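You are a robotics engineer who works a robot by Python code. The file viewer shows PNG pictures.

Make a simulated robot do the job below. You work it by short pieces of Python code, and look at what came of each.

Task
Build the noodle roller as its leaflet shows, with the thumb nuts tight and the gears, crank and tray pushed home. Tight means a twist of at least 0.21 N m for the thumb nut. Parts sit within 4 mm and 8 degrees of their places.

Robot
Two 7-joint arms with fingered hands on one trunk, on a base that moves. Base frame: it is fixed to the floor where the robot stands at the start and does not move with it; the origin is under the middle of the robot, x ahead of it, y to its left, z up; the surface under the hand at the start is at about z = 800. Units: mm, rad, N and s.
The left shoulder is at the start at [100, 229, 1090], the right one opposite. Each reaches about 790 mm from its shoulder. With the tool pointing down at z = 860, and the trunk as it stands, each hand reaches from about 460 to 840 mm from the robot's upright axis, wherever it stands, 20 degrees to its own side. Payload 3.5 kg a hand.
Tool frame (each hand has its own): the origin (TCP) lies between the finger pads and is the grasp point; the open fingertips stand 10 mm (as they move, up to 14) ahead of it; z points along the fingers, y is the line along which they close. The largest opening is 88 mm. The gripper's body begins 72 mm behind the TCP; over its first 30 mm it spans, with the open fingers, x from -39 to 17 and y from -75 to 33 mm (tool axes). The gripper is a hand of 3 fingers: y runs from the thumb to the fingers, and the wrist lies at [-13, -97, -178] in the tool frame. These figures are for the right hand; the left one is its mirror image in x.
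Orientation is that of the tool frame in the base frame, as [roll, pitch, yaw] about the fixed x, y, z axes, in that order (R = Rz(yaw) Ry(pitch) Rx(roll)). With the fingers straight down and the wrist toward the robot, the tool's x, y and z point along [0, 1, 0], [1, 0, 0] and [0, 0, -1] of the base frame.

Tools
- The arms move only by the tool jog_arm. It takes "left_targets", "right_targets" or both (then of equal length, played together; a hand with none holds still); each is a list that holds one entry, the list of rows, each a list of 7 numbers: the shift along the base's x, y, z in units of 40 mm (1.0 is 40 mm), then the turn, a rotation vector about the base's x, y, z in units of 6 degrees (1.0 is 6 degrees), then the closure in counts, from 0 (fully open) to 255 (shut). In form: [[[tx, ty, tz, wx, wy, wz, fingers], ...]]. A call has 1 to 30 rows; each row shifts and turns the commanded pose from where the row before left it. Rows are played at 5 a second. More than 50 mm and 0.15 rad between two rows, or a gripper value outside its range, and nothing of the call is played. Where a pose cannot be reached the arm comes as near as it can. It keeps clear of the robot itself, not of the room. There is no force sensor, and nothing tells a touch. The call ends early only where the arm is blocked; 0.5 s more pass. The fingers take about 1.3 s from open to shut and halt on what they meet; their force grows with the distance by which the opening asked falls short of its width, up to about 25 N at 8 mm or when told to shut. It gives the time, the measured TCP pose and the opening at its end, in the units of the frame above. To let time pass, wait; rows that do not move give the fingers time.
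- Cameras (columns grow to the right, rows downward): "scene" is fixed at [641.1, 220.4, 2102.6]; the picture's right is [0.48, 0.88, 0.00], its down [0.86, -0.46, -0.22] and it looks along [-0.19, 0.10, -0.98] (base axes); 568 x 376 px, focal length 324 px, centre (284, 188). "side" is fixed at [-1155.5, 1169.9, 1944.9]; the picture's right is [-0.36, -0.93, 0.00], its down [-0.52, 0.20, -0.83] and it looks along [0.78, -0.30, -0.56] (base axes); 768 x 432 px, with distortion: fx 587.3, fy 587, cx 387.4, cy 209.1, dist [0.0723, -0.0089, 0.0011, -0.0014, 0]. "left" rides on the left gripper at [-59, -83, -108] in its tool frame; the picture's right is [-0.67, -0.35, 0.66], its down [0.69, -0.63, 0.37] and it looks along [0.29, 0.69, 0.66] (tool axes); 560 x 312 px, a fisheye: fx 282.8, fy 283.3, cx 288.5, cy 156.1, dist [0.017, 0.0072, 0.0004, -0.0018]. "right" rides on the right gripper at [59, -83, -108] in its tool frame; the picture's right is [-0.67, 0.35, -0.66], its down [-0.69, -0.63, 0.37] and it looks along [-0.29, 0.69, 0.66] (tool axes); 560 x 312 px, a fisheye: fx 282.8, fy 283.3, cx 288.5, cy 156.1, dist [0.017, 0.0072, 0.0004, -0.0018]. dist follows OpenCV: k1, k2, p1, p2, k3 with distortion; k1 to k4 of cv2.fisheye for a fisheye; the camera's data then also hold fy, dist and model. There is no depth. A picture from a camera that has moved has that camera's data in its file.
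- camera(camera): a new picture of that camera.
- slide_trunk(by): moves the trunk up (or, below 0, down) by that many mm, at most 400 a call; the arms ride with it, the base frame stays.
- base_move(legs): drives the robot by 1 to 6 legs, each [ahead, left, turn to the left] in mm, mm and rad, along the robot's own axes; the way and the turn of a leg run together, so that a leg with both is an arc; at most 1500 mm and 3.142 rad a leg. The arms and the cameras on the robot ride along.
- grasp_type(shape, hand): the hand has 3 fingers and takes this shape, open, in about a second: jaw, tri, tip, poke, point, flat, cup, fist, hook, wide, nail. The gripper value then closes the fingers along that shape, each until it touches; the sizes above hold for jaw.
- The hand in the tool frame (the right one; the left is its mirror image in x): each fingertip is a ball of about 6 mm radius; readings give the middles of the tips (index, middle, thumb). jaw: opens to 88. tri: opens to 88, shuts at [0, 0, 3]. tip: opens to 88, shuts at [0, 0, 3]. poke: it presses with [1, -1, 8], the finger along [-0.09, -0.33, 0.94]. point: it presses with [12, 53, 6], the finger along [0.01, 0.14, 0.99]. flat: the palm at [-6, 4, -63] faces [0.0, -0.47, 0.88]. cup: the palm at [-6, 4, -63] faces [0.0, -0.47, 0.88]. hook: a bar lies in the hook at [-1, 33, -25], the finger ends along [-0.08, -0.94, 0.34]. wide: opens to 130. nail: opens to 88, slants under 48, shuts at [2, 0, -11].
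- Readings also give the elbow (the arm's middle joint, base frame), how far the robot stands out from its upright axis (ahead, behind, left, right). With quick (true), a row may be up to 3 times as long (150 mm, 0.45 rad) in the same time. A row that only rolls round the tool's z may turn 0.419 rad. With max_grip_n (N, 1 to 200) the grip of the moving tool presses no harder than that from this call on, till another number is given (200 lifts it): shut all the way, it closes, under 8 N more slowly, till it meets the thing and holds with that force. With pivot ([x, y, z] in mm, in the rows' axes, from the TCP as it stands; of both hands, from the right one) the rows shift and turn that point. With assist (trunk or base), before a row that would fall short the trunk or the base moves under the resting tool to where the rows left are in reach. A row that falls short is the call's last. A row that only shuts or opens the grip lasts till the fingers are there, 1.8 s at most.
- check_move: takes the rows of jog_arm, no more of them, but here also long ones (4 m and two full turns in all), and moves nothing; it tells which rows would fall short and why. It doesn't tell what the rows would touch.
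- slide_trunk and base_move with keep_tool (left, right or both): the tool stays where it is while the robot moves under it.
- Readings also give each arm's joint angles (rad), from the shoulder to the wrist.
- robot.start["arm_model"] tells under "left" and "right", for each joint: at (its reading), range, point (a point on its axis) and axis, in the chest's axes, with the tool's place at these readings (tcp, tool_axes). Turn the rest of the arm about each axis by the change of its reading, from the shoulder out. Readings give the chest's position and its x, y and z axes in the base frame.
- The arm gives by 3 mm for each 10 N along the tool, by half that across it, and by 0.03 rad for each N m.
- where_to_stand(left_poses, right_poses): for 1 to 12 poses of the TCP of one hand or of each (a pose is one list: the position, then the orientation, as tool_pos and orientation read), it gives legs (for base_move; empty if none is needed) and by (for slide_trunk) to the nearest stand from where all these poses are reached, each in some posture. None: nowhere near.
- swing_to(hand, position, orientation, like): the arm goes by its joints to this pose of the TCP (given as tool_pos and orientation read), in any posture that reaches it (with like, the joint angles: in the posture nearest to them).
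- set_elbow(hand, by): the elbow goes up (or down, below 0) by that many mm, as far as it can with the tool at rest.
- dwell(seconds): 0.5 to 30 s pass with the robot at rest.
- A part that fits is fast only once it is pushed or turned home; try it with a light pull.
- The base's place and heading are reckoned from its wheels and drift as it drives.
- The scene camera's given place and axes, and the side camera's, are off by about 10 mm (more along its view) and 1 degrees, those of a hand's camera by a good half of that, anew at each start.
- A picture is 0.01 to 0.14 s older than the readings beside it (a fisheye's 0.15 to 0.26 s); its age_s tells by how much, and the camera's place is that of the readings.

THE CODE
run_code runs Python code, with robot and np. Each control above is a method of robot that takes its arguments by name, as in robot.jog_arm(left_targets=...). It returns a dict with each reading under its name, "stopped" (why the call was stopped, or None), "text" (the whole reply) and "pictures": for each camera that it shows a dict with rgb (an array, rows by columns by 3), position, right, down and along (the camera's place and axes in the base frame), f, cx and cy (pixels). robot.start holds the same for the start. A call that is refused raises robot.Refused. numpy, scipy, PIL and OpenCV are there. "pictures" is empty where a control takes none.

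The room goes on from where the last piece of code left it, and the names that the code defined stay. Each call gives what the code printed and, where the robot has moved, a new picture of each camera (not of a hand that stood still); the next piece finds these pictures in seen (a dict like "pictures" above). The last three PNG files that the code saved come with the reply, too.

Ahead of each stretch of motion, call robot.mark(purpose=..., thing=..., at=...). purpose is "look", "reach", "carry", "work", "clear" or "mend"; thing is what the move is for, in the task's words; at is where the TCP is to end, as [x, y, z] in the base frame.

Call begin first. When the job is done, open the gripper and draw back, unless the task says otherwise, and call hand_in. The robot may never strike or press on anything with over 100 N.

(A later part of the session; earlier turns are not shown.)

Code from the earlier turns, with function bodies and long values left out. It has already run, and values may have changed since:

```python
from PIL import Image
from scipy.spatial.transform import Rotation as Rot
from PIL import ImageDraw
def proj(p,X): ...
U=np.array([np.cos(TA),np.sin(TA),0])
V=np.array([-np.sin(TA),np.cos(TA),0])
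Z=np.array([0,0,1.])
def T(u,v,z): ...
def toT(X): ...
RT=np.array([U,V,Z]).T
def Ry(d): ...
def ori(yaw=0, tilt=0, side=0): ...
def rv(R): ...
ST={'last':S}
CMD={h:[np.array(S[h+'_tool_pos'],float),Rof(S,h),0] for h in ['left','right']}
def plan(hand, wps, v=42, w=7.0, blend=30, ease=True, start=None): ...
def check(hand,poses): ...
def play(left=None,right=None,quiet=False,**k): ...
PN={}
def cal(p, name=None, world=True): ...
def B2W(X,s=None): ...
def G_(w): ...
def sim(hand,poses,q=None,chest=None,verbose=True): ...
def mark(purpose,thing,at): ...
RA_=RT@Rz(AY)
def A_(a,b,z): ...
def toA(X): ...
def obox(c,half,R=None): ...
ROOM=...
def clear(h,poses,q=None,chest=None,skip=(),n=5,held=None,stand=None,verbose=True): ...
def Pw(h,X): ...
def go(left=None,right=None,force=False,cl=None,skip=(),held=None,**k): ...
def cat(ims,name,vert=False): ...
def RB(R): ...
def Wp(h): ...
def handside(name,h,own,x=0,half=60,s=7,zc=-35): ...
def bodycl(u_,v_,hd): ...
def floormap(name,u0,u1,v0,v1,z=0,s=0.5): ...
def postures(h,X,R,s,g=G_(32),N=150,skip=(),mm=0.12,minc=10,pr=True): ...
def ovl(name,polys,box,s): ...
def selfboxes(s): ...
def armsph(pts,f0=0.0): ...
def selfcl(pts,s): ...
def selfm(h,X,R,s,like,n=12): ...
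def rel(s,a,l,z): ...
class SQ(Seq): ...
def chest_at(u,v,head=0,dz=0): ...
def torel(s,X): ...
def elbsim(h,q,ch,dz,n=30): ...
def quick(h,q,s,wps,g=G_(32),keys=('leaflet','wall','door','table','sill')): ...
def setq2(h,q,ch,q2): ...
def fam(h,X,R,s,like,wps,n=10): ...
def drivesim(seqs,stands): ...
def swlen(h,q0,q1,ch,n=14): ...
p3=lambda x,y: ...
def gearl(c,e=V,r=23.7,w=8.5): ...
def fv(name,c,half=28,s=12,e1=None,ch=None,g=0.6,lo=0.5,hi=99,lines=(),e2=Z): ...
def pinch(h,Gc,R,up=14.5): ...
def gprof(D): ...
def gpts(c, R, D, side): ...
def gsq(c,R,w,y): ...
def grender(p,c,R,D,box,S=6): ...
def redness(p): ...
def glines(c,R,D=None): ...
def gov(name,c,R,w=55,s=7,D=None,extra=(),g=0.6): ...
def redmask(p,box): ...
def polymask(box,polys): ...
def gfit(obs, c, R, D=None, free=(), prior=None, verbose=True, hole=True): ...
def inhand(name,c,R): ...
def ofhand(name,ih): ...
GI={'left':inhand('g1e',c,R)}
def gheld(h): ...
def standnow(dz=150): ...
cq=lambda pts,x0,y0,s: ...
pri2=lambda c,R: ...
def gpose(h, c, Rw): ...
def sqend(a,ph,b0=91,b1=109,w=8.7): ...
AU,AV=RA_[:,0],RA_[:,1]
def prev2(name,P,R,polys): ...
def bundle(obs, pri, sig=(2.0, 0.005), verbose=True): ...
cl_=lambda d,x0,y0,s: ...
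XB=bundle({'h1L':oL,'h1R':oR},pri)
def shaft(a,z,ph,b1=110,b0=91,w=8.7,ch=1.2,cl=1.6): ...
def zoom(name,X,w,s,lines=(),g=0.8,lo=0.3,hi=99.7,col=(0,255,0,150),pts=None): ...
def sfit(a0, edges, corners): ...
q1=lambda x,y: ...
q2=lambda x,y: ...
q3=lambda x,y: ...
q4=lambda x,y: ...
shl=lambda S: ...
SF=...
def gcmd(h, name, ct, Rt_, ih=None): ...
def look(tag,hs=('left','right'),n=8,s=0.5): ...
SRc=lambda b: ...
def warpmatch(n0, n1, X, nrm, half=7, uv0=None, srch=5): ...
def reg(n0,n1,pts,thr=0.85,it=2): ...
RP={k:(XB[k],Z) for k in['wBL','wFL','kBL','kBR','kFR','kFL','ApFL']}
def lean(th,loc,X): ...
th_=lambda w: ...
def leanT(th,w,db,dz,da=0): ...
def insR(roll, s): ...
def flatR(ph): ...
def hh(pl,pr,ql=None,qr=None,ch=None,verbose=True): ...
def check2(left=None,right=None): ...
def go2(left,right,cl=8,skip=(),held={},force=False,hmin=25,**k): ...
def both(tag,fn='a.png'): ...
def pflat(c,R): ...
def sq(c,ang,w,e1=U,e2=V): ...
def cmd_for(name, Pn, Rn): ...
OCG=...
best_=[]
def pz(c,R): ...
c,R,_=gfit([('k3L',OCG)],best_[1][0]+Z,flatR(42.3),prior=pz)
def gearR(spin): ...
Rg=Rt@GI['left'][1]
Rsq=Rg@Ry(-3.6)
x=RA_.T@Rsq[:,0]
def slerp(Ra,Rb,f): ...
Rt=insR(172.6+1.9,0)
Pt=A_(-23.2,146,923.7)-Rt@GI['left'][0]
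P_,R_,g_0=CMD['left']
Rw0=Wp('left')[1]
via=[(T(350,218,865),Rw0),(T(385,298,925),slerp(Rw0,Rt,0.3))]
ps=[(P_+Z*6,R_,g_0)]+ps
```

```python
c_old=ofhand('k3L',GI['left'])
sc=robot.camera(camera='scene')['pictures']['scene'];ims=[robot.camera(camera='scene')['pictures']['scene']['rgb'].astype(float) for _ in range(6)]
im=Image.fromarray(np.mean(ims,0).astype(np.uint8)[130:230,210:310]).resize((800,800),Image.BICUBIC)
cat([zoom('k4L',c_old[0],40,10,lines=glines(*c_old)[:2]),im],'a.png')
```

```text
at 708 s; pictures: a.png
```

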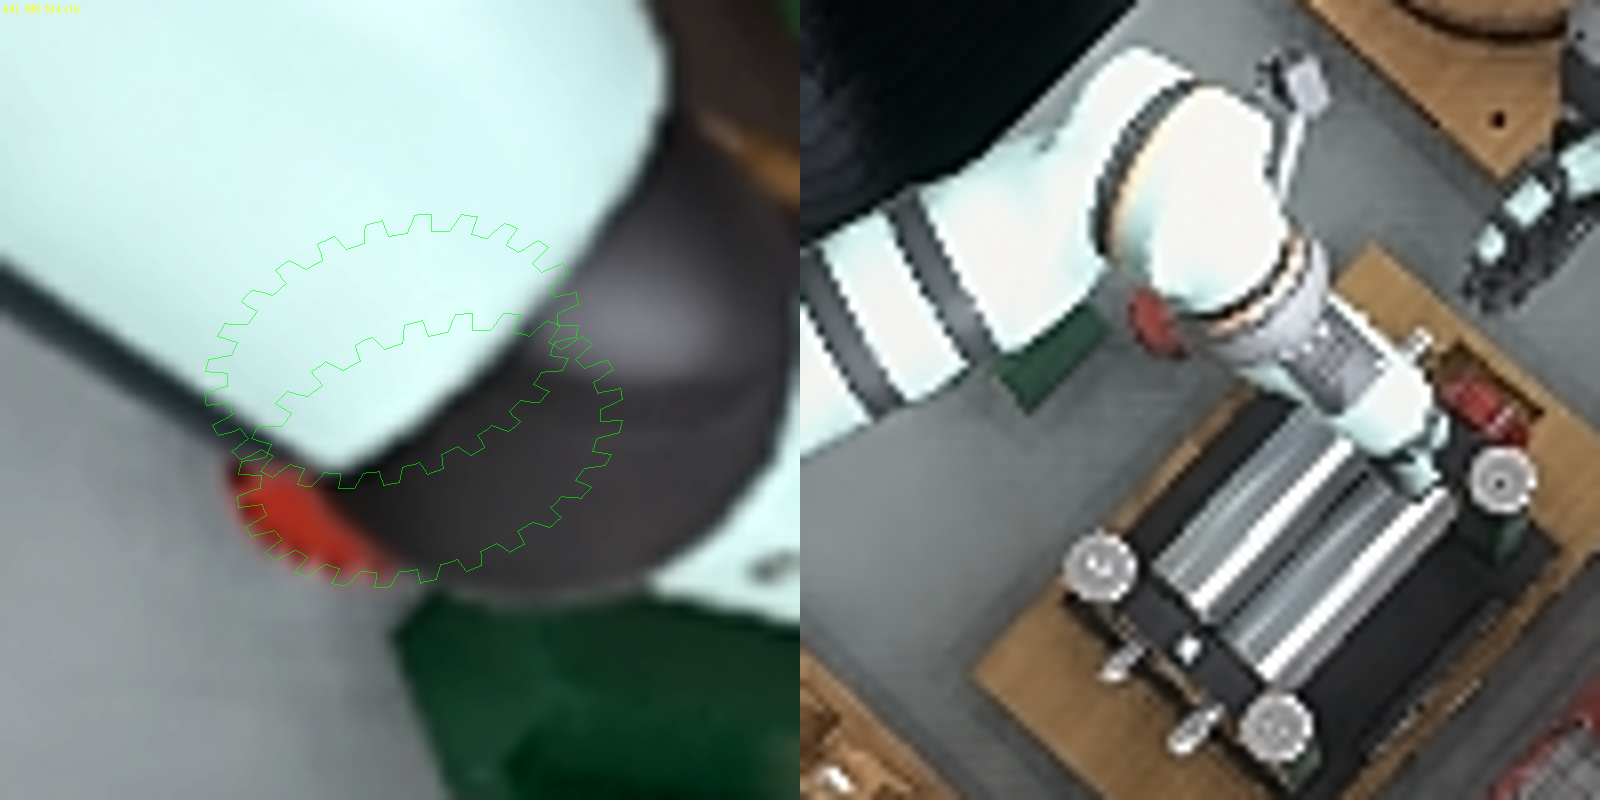

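```python
GC=c_old[0].copy();GC[2]=808.1;ROOM['gearD']=obox(GC,RT,[24,24,8]) if False else ROOM.get('gearD')
if ROOM['gearD'] is None: ROOM.pop('gearD')
Rn=ori(-51,0,0);Pn=GC-Rn@np.array([2.0,0.2,2.6])
Pc,Rc=cmd_for('k3L',Pn,Rn);print(toT(Pn).round(1),toT(B2W(Pc)).round(1))
Rw1=Wp('left')[1]
ps=plan('left',[(Pw('left',Pt+AV*16-AU*10),RB(slerp(Rw1,Rn,0.05)),G_(46)),(Pw('left',T(385,298,925)),RB(slerp(Rn,Rw1,0.3)),G_(60)),(Pw('left',T(349,212,868)),Rc,None),(Pc+Z*26,Rc,None)],v=38,blend=25)
ps+=plan('left',[(Pc,Rc,None)],start=ps[-1],v=12)
mark('mend','second gear (left on the table)',Pc)
r=go(left=ps,skip=('table',),cl=8)
look('k5',('left',))
cat([zoom('k5L',GC,70,8,lines=glines(*c_old)[:2])],'a.png')
```

```text
[342.9 180.4 810.7] [342.8 179.3 809.8]
left ok rows 28 min margin 0.63 j2 row 27 err 0.1 camgap 102 max dq 0.10 elbow zmin 967 end elb [138. 505. 967.] q [ 0.5   0.22 -0.87  1.65  0.74 -1.29  0.54]
  clear: [('wood', (12, 'fing', 27)), ('guard', (14, 'palm', 23)), ('frameL', (17, 'fing', 19)), ('guardf', (19, 'palm', 27))]
t 713.6 stopped None base [-142.6, 193.5, 0.274] chest [-150.7, 191.3, 1230.5]
left T [317.2 159.8 811. ] err [-0.4  1.9  1.2] rot err [-0.29 -0.09 -0.07] w 59.7 elb [121. 493. 964.] q [ 0.49  0.23 -0.86  1.67  0.74 -1.3   0.54]
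left settled [341.6 180.2 810.5] err [-1.2  1.   0.7] [-0.2  -0.11 -0.1 ]
at 714 s; pictures: scene, left, side, a.png
```

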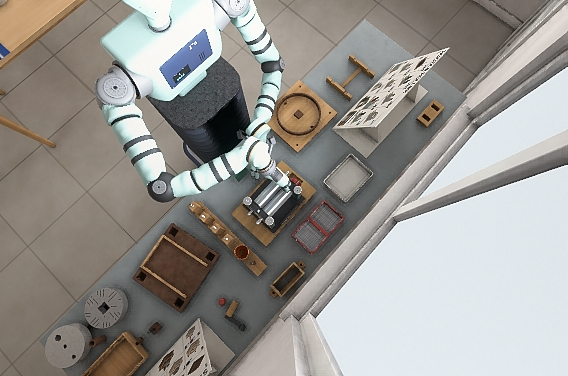

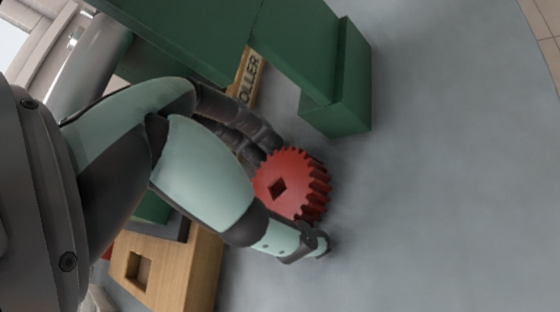

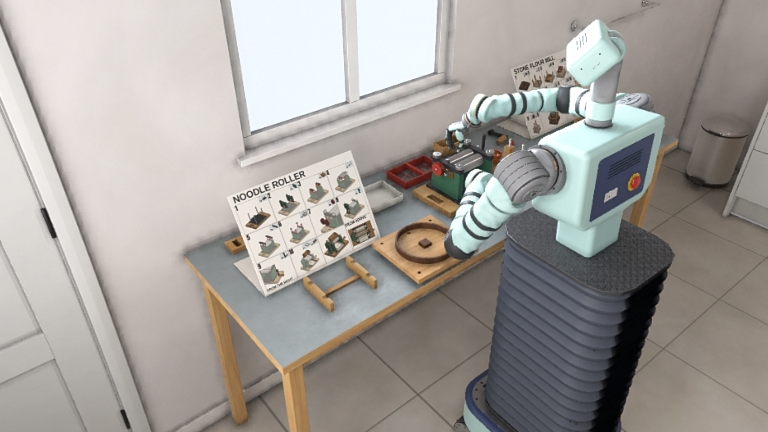

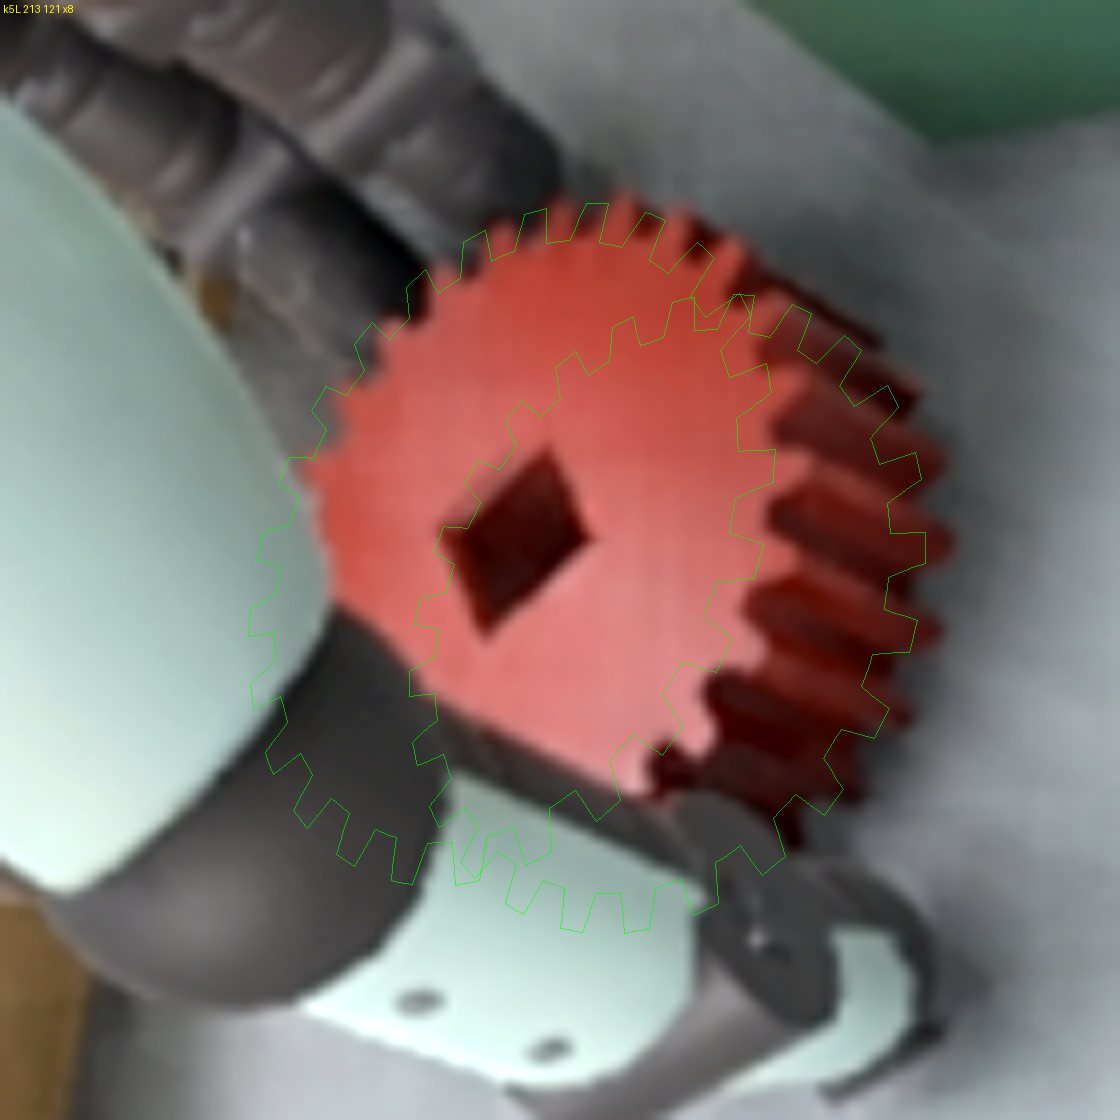

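```python
P_,R_,_=CMD['left']
ps=[(P_+Z*0.3,R_,G_(50)),(P_+Z*0.5,R_,G_(42)),(P_+Z*0.5,R_,G_(34)),(P_+Z*0.5,R_,G_(34))]
mark('mend','second gear (left on the table)',P_)
r=play(left=ps)
look('k6',('left',));print(ST['last']['left_width'],ST['last']['left_fingertips'])
cat([zoom('k6L',GC,70,8,lines=glines(*c_old)[:2])],'a.png')
```

```text
t 716.3 stopped None base [-142.6, 193.5, 0.274] chest [-150.8, 191.3, 1230.5]
left T [316.9 158.9 811.8] err [-0.7  1.   1.5] rot err [-0.29 -0.09 -0.07] w 35.2 elb [122. 493. 965.] q [ 0.5   0.22 -0.86  1.67  0.74 -1.3   0.54]
left settled [343.1 181.1 811.7] err [0.4 1.7 1.4] [-0.19 -0.11 -0.19]
37.8 [[-4.9, 24.9, 2.6], [10.6, 25.8, 3.1], [0.1, -24.8, 2.0]]
at 717 s; pictures: scene, left, side, a.png
```

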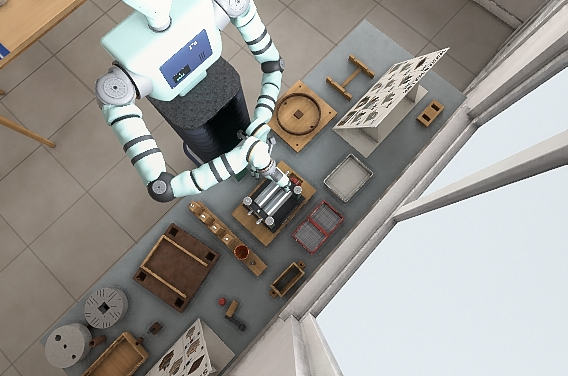

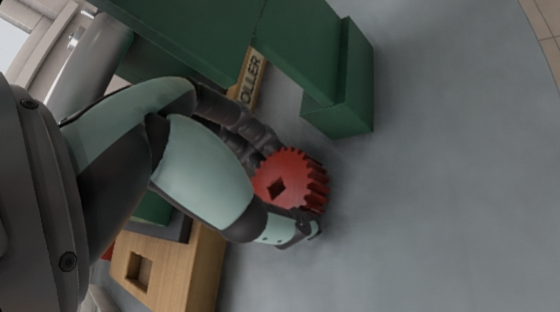

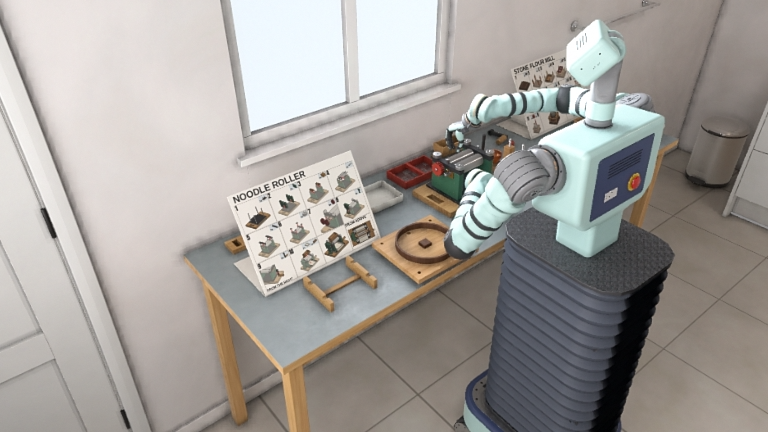

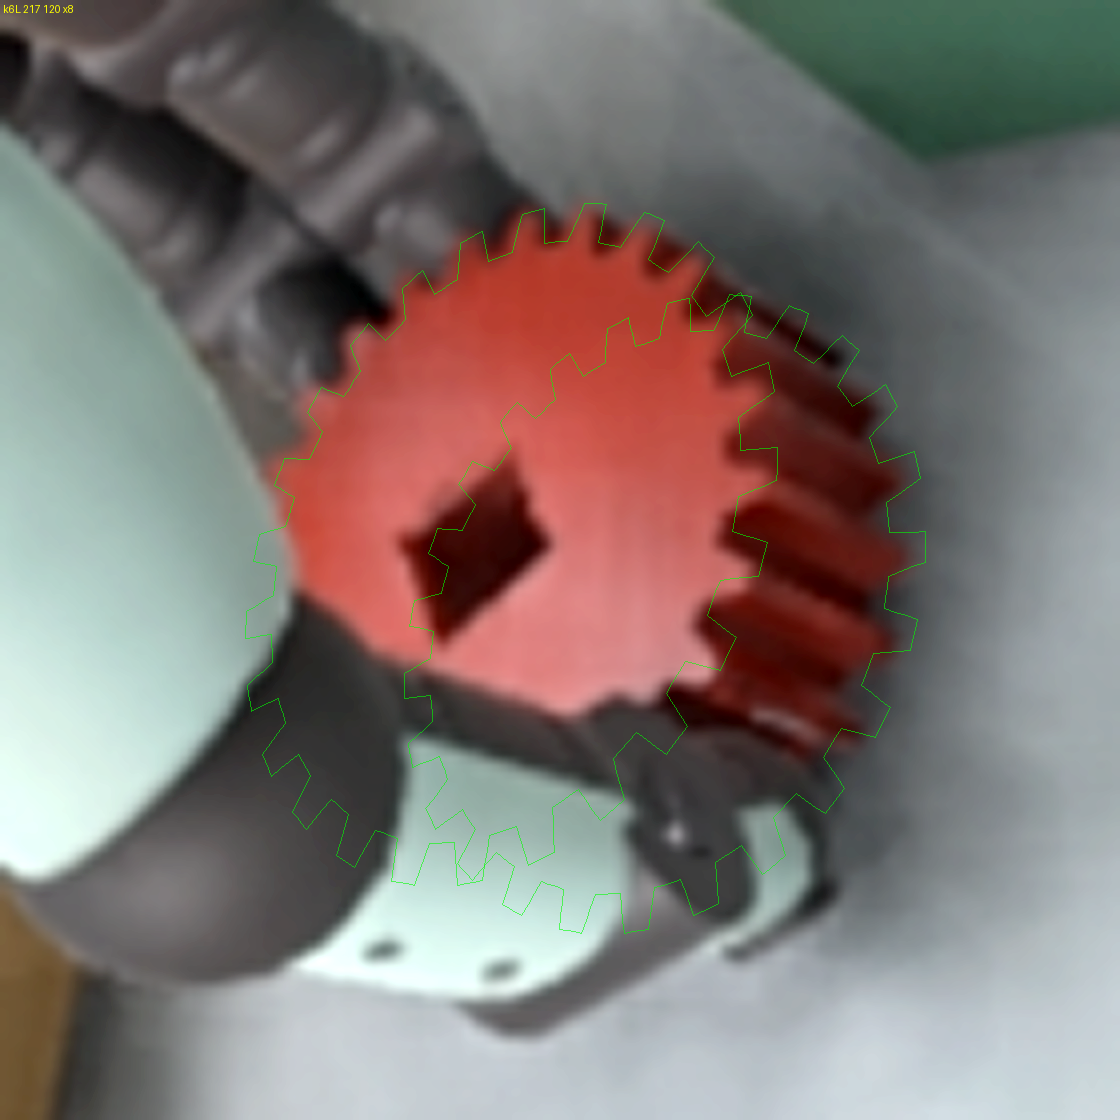

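```python
P_,R_,g_0=CMD['left']
ps=[(P_+Z*z,R_,g_0) for z in (5,14,24)]
mark('carry','second gear',ps[-1][0])
r=play(left=ps)
look('k7',('left',));print(ST['last']['left_width'],ST['last']['left_fingertips'])
OCG=[[(200,140),(240,160),(249,179),(254,192),(254,195),(264,202),(280,206),(289,209),(295,206),(304,211),(318,216),(324,226),(320,260),(200,260)]]
c,R=ofhand('k7L',GI['left']);c,R,_=gfit([('k7L',OCG)],c,R);print(inhand('k7L',c,R))
cat([gov('k7L',c,R,w=50,s=8),fv('k7L',c+Z*8.1,10,40,e1=-V,e2=U,lines=[sq(c+Z*8.1,39.9,10.8)],ch=0)],'a.png')
```

```text
t 717.8 stopped None base [-142.6, 193.5, 0.274] chest [-150.6, 191.2, 1230.5]
left T [318.1 157.9 836.3] err [0.5 0.  2. ] rot err [-0.29 -0.09 -0.07] w 37.6 elb [125. 493. 971.] q [ 0.51  0.23 -0.84  1.74  0.78 -1.4   0.58]
left settled [343.3 180.3 835.9] err [0.5 0.9 1.6] [-0.22 -0.04 -0.16]
37.6 [[-5.3, 24.3, 2.7], [9.9, 24.7, 2.9], [0.1, -24.8, 2.0]]
gfit c [347.81 180.02 829.91] rot(u,v,z) [85.8 33.6 26.4] sd [0.12 0.35 0.32 0.19 0.1  0.17] cost 189.0 {}
(array([3.38097419, 2.97137829, 6.00253474]), array([[ 0.99755666,  0.06927055, -0.00907253],
       [ 0.00748368,  0.02316197,  0.99970372],
       [ 0.06946016, -0.99732899,  0.02258697]]))
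at 718 s; pictures: scene, left, side, a.png
```

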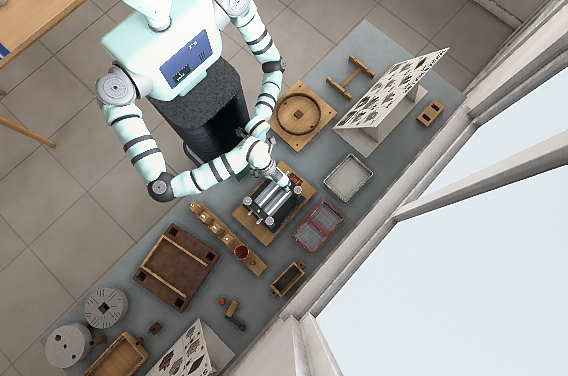

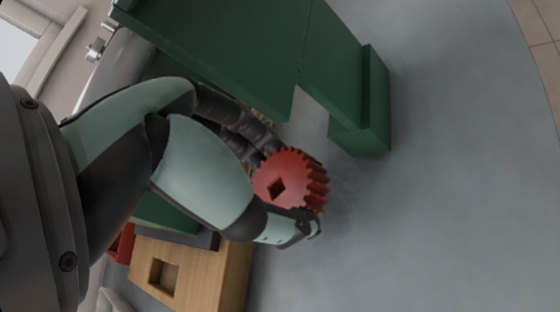

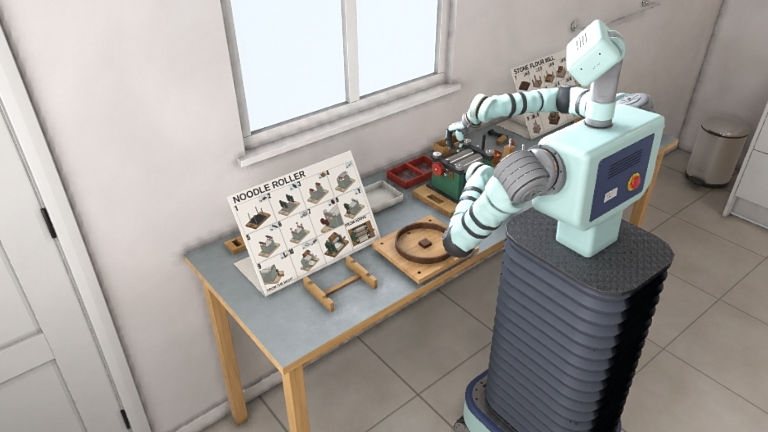

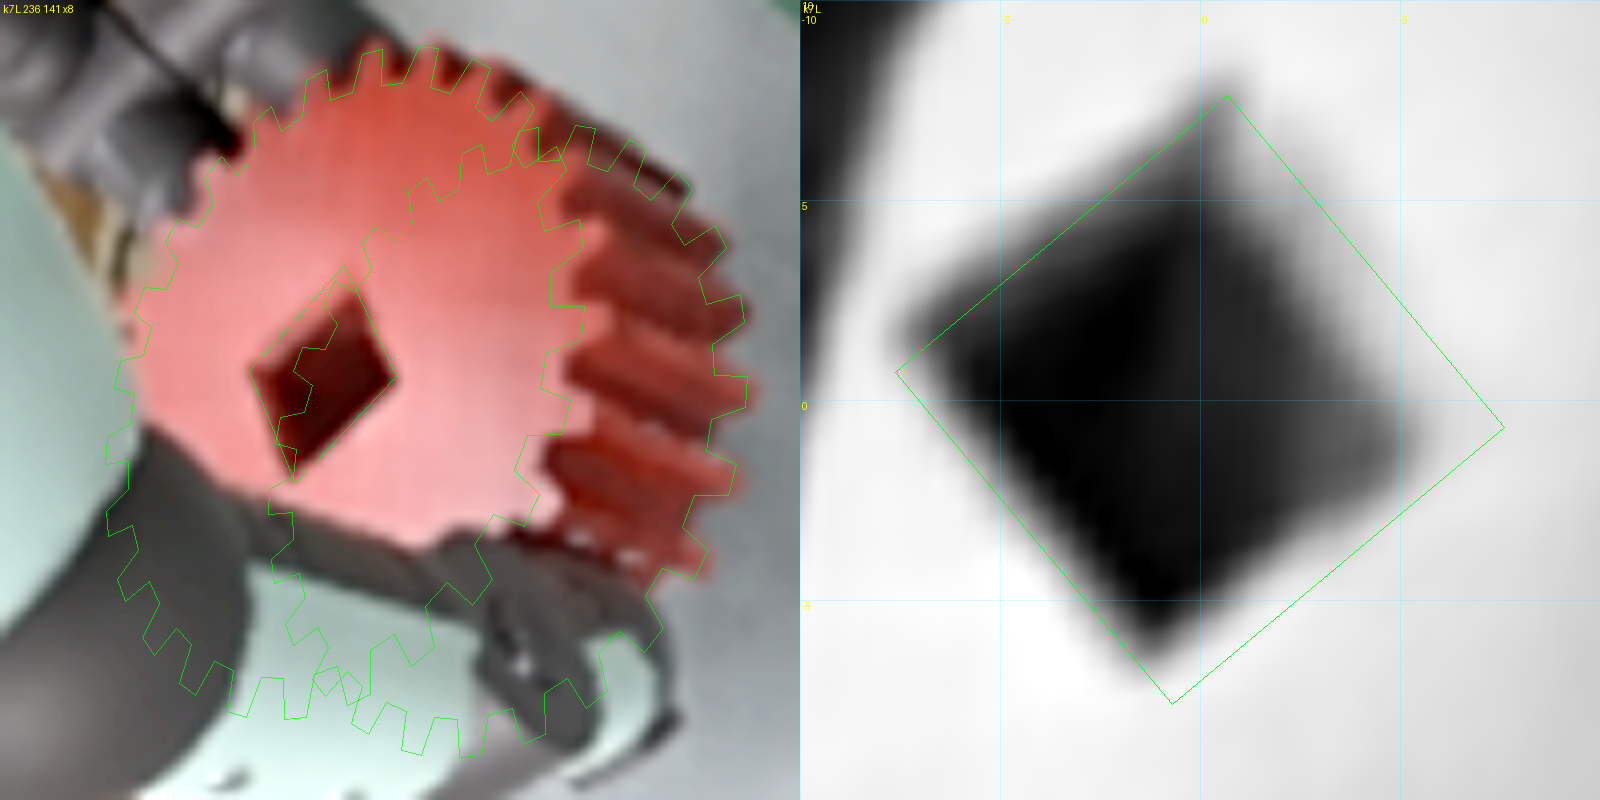

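```python
GI['left']=(np.array([2.5,0.3,3.4]),GI['left'][1]@Ry(-2.5))
Rt=insR(172.6+3.5,0);Pt=A_(-23.2,141,923.7)-Rt@GI['left'][0];P_,R_,g_0=CMD['left'];Rw0=Wp('left')[1]
via=[(T(350,218,868),Rw0),(T(385,298,925),slerp(Rw0,Rt,0.3))]
ps=plan('left',[(Pw('left',a),RB(b),None) for a,b in via]+[(Pw('left',Pt+AV*18-AU*10),RB(slerp(via[-1][1],Rt,0.93)),None),(Pw('left',Pt-Z),RB(Rt),None)],v=34,blend=25)
mark('carry','second gear',ps[-1][0])
r=go(left=ps,skip=('table',),held=gheld('left'),cl=10)
look('k8');both('k8');print(ST['last']['left_width'],ST['last']['left_fingertips'])
```

```text
left ok rows 25 min margin 0.65 j4 row 2 err 0.1 camgap 102 max dq 0.09 elbow zmin 971 end elb [ 179.  549. 1004.] q [ 0.62  0.36 -0.33  1.3   1.81 -1.54  2.34]
  clear: [('nutFL', (22, 'knuck', 3)), ('guard', (26, 'palm', 0)), ('frameL', (26, 'fing', 3)), ('capL', (26, 'knuck', 3))]
t 723.6 stopped None base [-142.6, 193.5, 0.274] chest [-150.2, 191.2, 1230.4]
left T [447.8 247.5 923.3] err [-0.3  0.2 -0.2] rot err [0.13 0.29 0.08] w 36.9 elb [ 165.  538. 1001.] q [ 0.61  0.37 -0.33  1.33  1.8  -1.55  2.37]
left settled [469.7 274.8 924.1] err [-0.5  1.7  0.7] [0.22 0.16 0.08]
36.9 [[-5.4, 24.4, 3.9], [8.6, 25.5, 2.6], [-0.2, -24.6, 3.2]]
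at 724 s; pictures: scene, left, side, a.png
```

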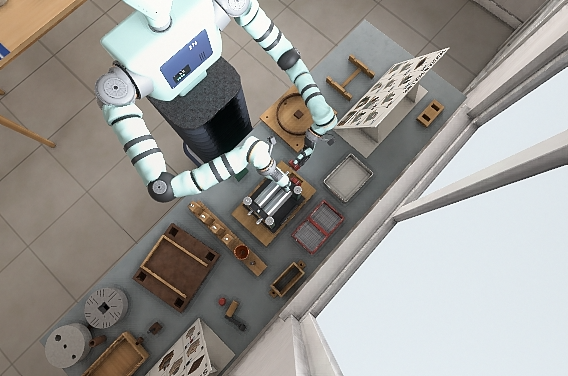

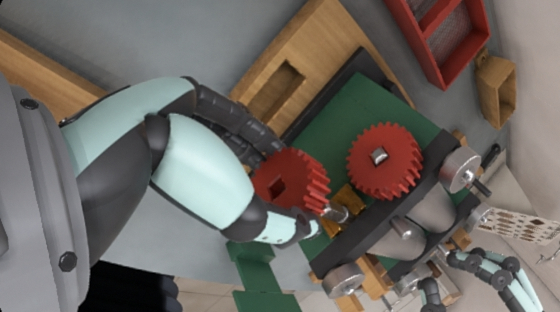

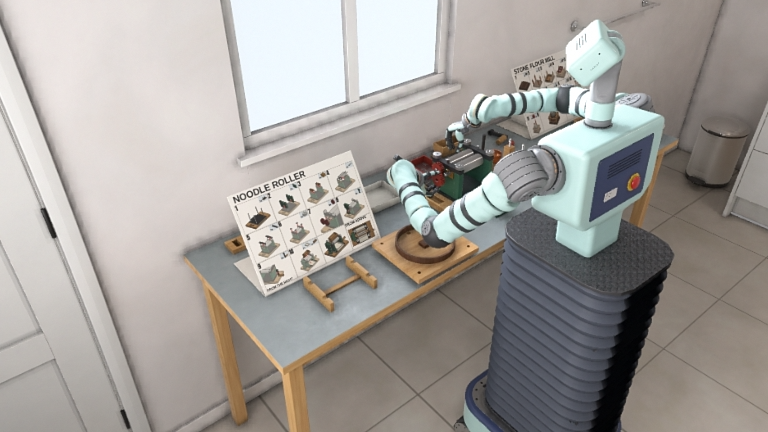

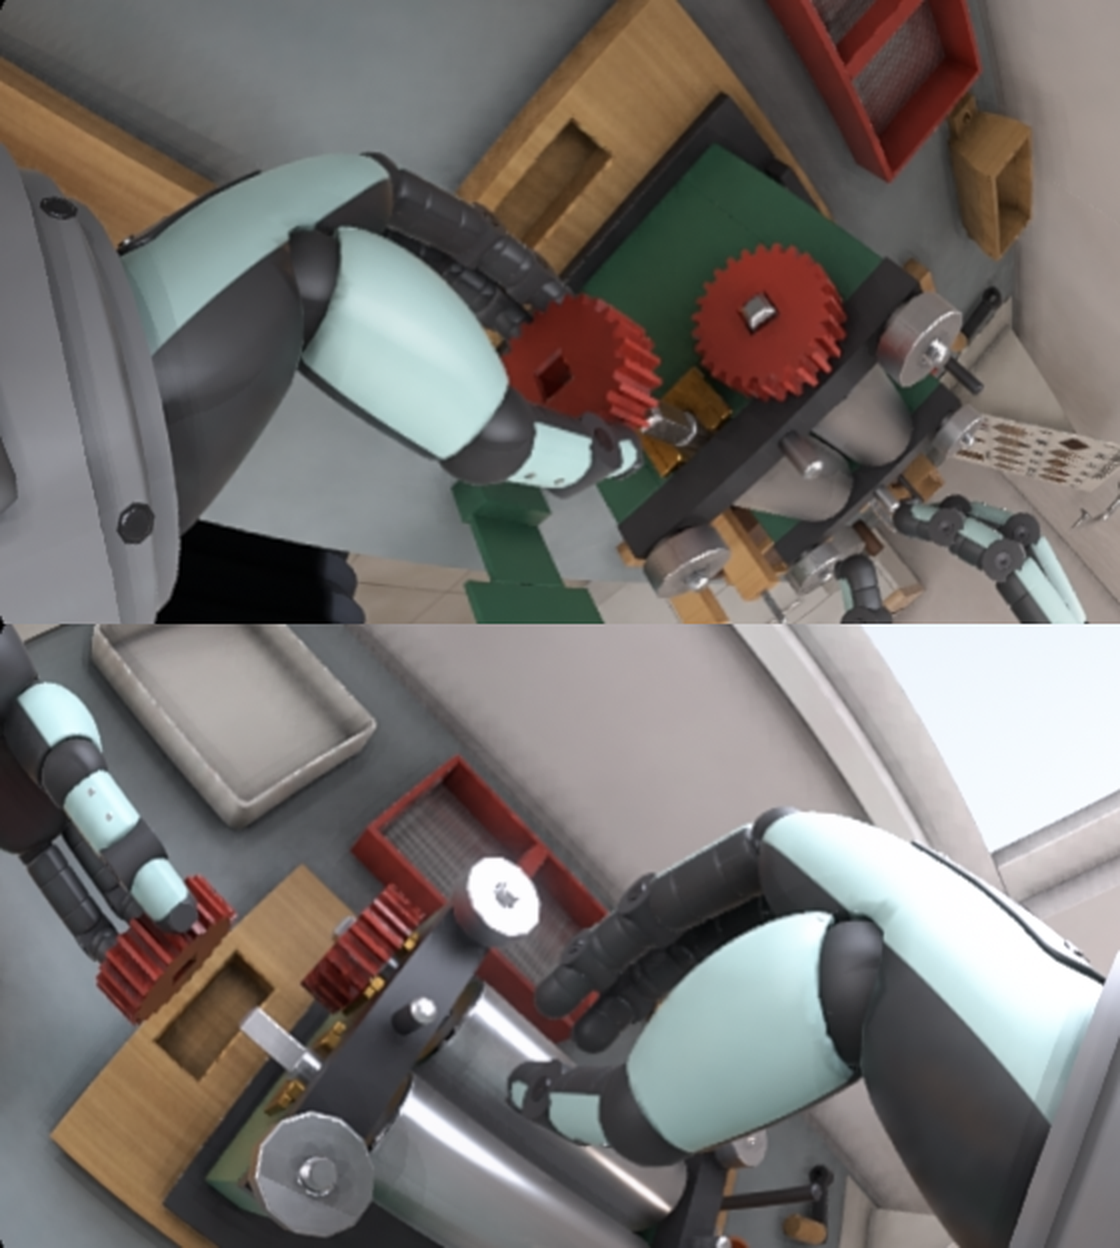

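```python
print({k:toA(v).round(1) for k,v in XB.items()})
print({k:toA(v[0]).round(1) for k,v in RP.items()})
```

```text
{'wBL': array([ 94.7, 149.9, 825.1]), 'wFL': array([-95.2, 149.9, 824. ]), 'kBL': array([ 29.7, 140.7, 824.8]), 'kBR': array([ 30.4, 113.4, 824.7]), 'kFR': array([-31.3, 113.4, 824.1]), 'kFL': array([-31.4, 140.7, 824.3]), 'ApFL': array([-84.6,  94.3, 831.6]), 'ApBL': array([ 83.8,  94.5, 830.8]), 'ArFL': array([-54.2,  74.8, 966.8]), 'ArBL': array([ 54.3,  74.5, 966.2]), 'pinL': array([  0.5,  75.1, 962.6]), 'fb': array([-65. ,  85.3, 832.9]), 'ft': array([-65.5,  84.4, 932.1]), 'bF': array([-38.7,  87.5, 908.3]), 'tF': array([-23.6, 111.4, 923.6]), 'tR': array([ 21.9, 109.8, 923.4]), 'tFe': array([-23.2, 111.2, 925.7]), 'bR': array([  6.8,  87.5, 908.9]), 'bF2': array([-39.4,  87.5, 931.5])}
{'wBL': array([ 94.7, 149.9, 825.1]), 'wFL': array([-95.2, 149.9, 824. ]), 'kBL': array([ 29.7, 140.7, 824.8]), 'kBR': array([ 30.4, 113.4, 824.7]), 'kFR': array([-31.3, 113.4, 824.1]), 'kFL': array([-31.4, 140.7, 824.3]), 'ApFL': array([-84.6,  94.3, 831.6]), 'fb': array([-65. ,  85.3, 832.9]), 'ft': array([-65.5,  84.4, 932.1]), 'bF': array([-38.7,  87.5, 908.3]), 'bR': array([  6.8,  87.5, 908.9]), 'bF2': array([-39.4,  87.5, 931.5]), 'tFe': array([-23.2, 111.2, 925.7]), 'pinL': array([  0.5,  75.1, 962.6])}
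at 724 s; pictures: none, as the robot has not moved
```

```python
def lmtiles(name,pts,w=12,s=12,cols=6,g=0.6):
    p=cal(name);ims=[]
    for k,X in pts.items():
        uv=proj(p,X)[0]
        if not(3<uv[0]<557 and 3<uv[1]<309): continue
        x0,y0=int(np.clip(round(uv[0])-w,0,560-2*w)),int(np.clip(round(uv[1])-w,0,312-2*w))
        a=p['rgb'][y0:y0+2*w,x0:x0+2*w];im=Image.fromarray(a).resize((2*w*s,2*w*s),Image.BICUBIC);a=(np.asarray(im)/255.)**g;l,h_=np.percentile(a,[0.5,99.5]);im=Image.fromarray(np.clip((a-l)/(h_-l)*255,0,255).astype(np.uint8))
        d=ImageDraw.Draw(im,'RGBA');c=(uv-[x0,y0]+.5)*s-.5
        for dx,dy in((1,0),(-1,0),(0,1),(0,-1)): d.line([c[0]+dx*4,c[1]+dy*4,c[0]+dx*14,c[1]+dy*14],fill=(0,255,255,255))
        d.text((3,3),'%s %.1f %.1f'%(k,*uv),fill=(255,255,0));ims.append(im)
    n=len(ims);W=2*w*s;o=Image.new('RGB',(W*min(cols,n),W*((n+cols-1)//cols)))
    for i,im in enumerate(ims): o.paste(im,((i%cols)*W,(i//cols)*W))
    return o
XT=dict(XB);XT['fbB']=A_(65,85,832.5);XT['ftB']=A_(65.3,84.5,931.5)
lmtiles('k8L',XT,w=11,s=12).save('a.png');lmtiles('k8R',XT,w=11,s=12).save('b.png')
```

```text
at 724 s; pictures: a.png, b.png
```

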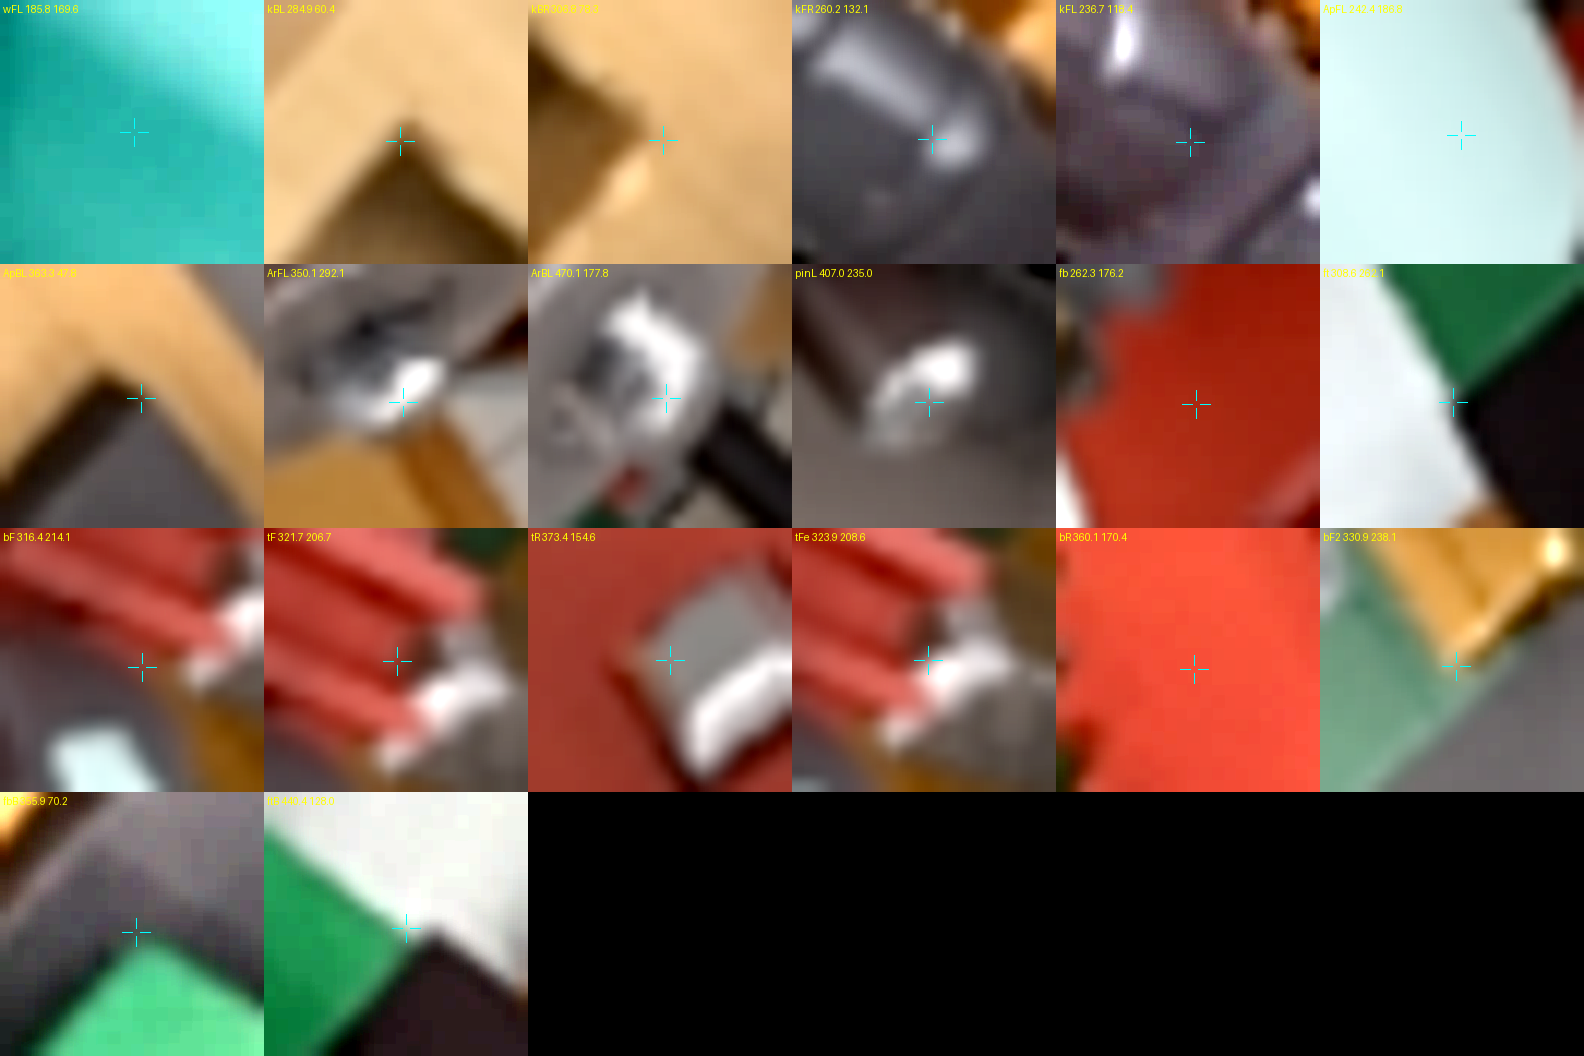

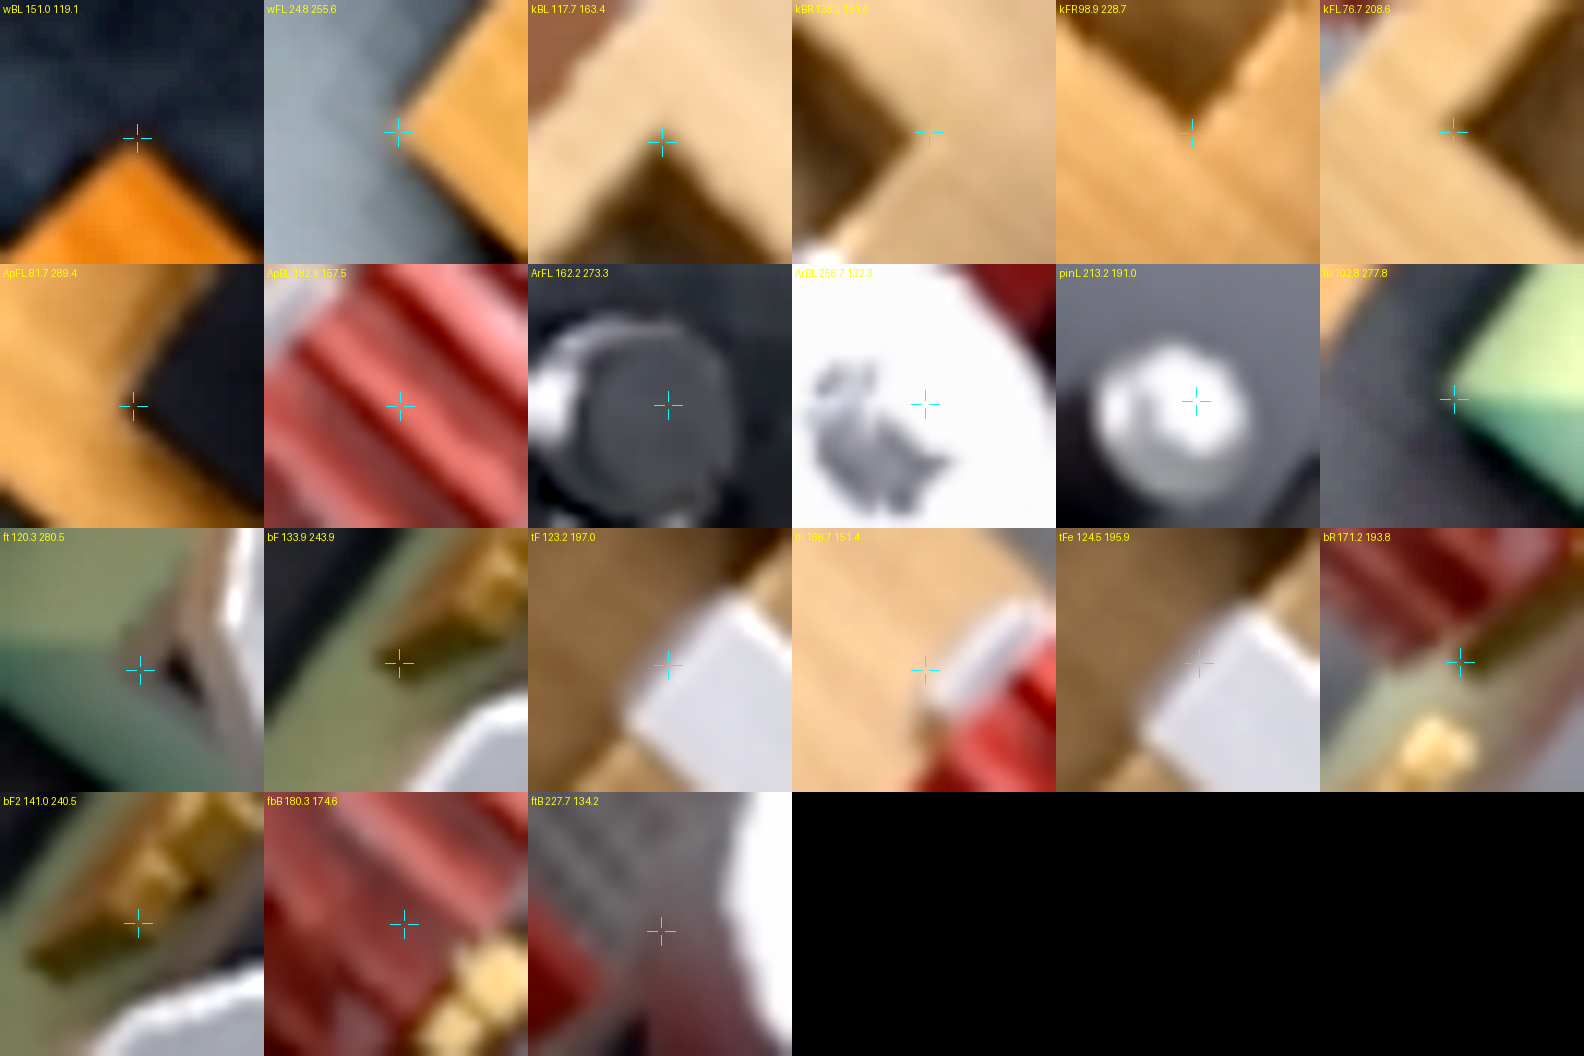

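```python
def pick(name,d,pts=None):
    pts=pts or XT;p=cal(name);return {k:proj(p,pts[k])[0]+np.array(v) for k,v in d.items()}
PN.pop('k8L',None);PN.pop('k8R',None)
oL=pick('k8L',{'kBL':(0.7,-1.9),'kBR':(-0.9,-1.2),'ApBL':(-0.5,-0.8),'pinL':(-0.3,-0.8),'ft':(0.2,-0.4),'bF2':(-0.3,0.5),'fbB':(1.0,0.5),'ftB':(0.8,0.9)})
oR=pick('k8R',{'wBL':(-.2,.2),'wFL':(-.25,.1),'kBL':(0,-.3),'kBR':(-.9,.4),'kFR':(.1,0),'kFL':(-.25,.1),'ApFL':(-.4,.3),'ArFL':(-.7,1.25),'pinL':(.2,.6),'fb':(-.6,-.5)})
pri={k:(XT[k],0.35 if k in XB else 1.0) for k in set(oL)|set(oR)}
Xb=bundle({'k8L':oL,'k8R':oR},pri)
cR=A_(23.2,96,924);RR_=RA_@Ry(-11.5)
cat([gov('k8L',cR,RR_,w=50,s=8),gov('k8R',cR,RR_,w=50,s=8,extra=shl(SF))],'a.png')
c,R=ofhand('k8L',GI['left'])
cat([gov('k8L',c,R,w=50,s=8,extra=shl(SF)),gov('k8R',c,R,w=50,s=8,extra=shl(SF))],'b.png')
```

```text
k8L [-0.4 -0.4 -0.5] [ 0.16 -0.06 -0.09] rms 0.26 {}
k8R [ 0.4  0.3 -0. ] [ 0.11  0.02 -0.05] rms 0.16 {}
{'ApFL': array([-84.6,  94.3, 831.6]), 'kBR': array([ 30.2, 113.7, 824.5]), 'bF2': array([-39.6,  87.4, 931.8]), 'ApBL': array([ 83.6,  94.5, 830.7]), 'ft': array([-65.4,  84.2, 932.2]), 'ArFL': array([-54.4,  74.9, 966.8]), 'pinL': array([  0.6,  75. , 962.5]), 'ftB': array([ 64.9,  84. , 932.2]), 'wBL': array([ 94.6, 149.9, 825. ]), 'wFL': array([-95.2, 149.9, 824. ]), 'kFL': array([-31.4, 140.6, 824.3]), 'fb': array([-64.8,  85.5, 832.8]), 'fbB': array([ 64.8,  84. , 833.3]), 'kFR': array([-31.1, 113.3, 824.1]), 'kBL': array([ 30.2, 140.7, 824.8])}
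at 724 s; pictures: a.png, b.png
```

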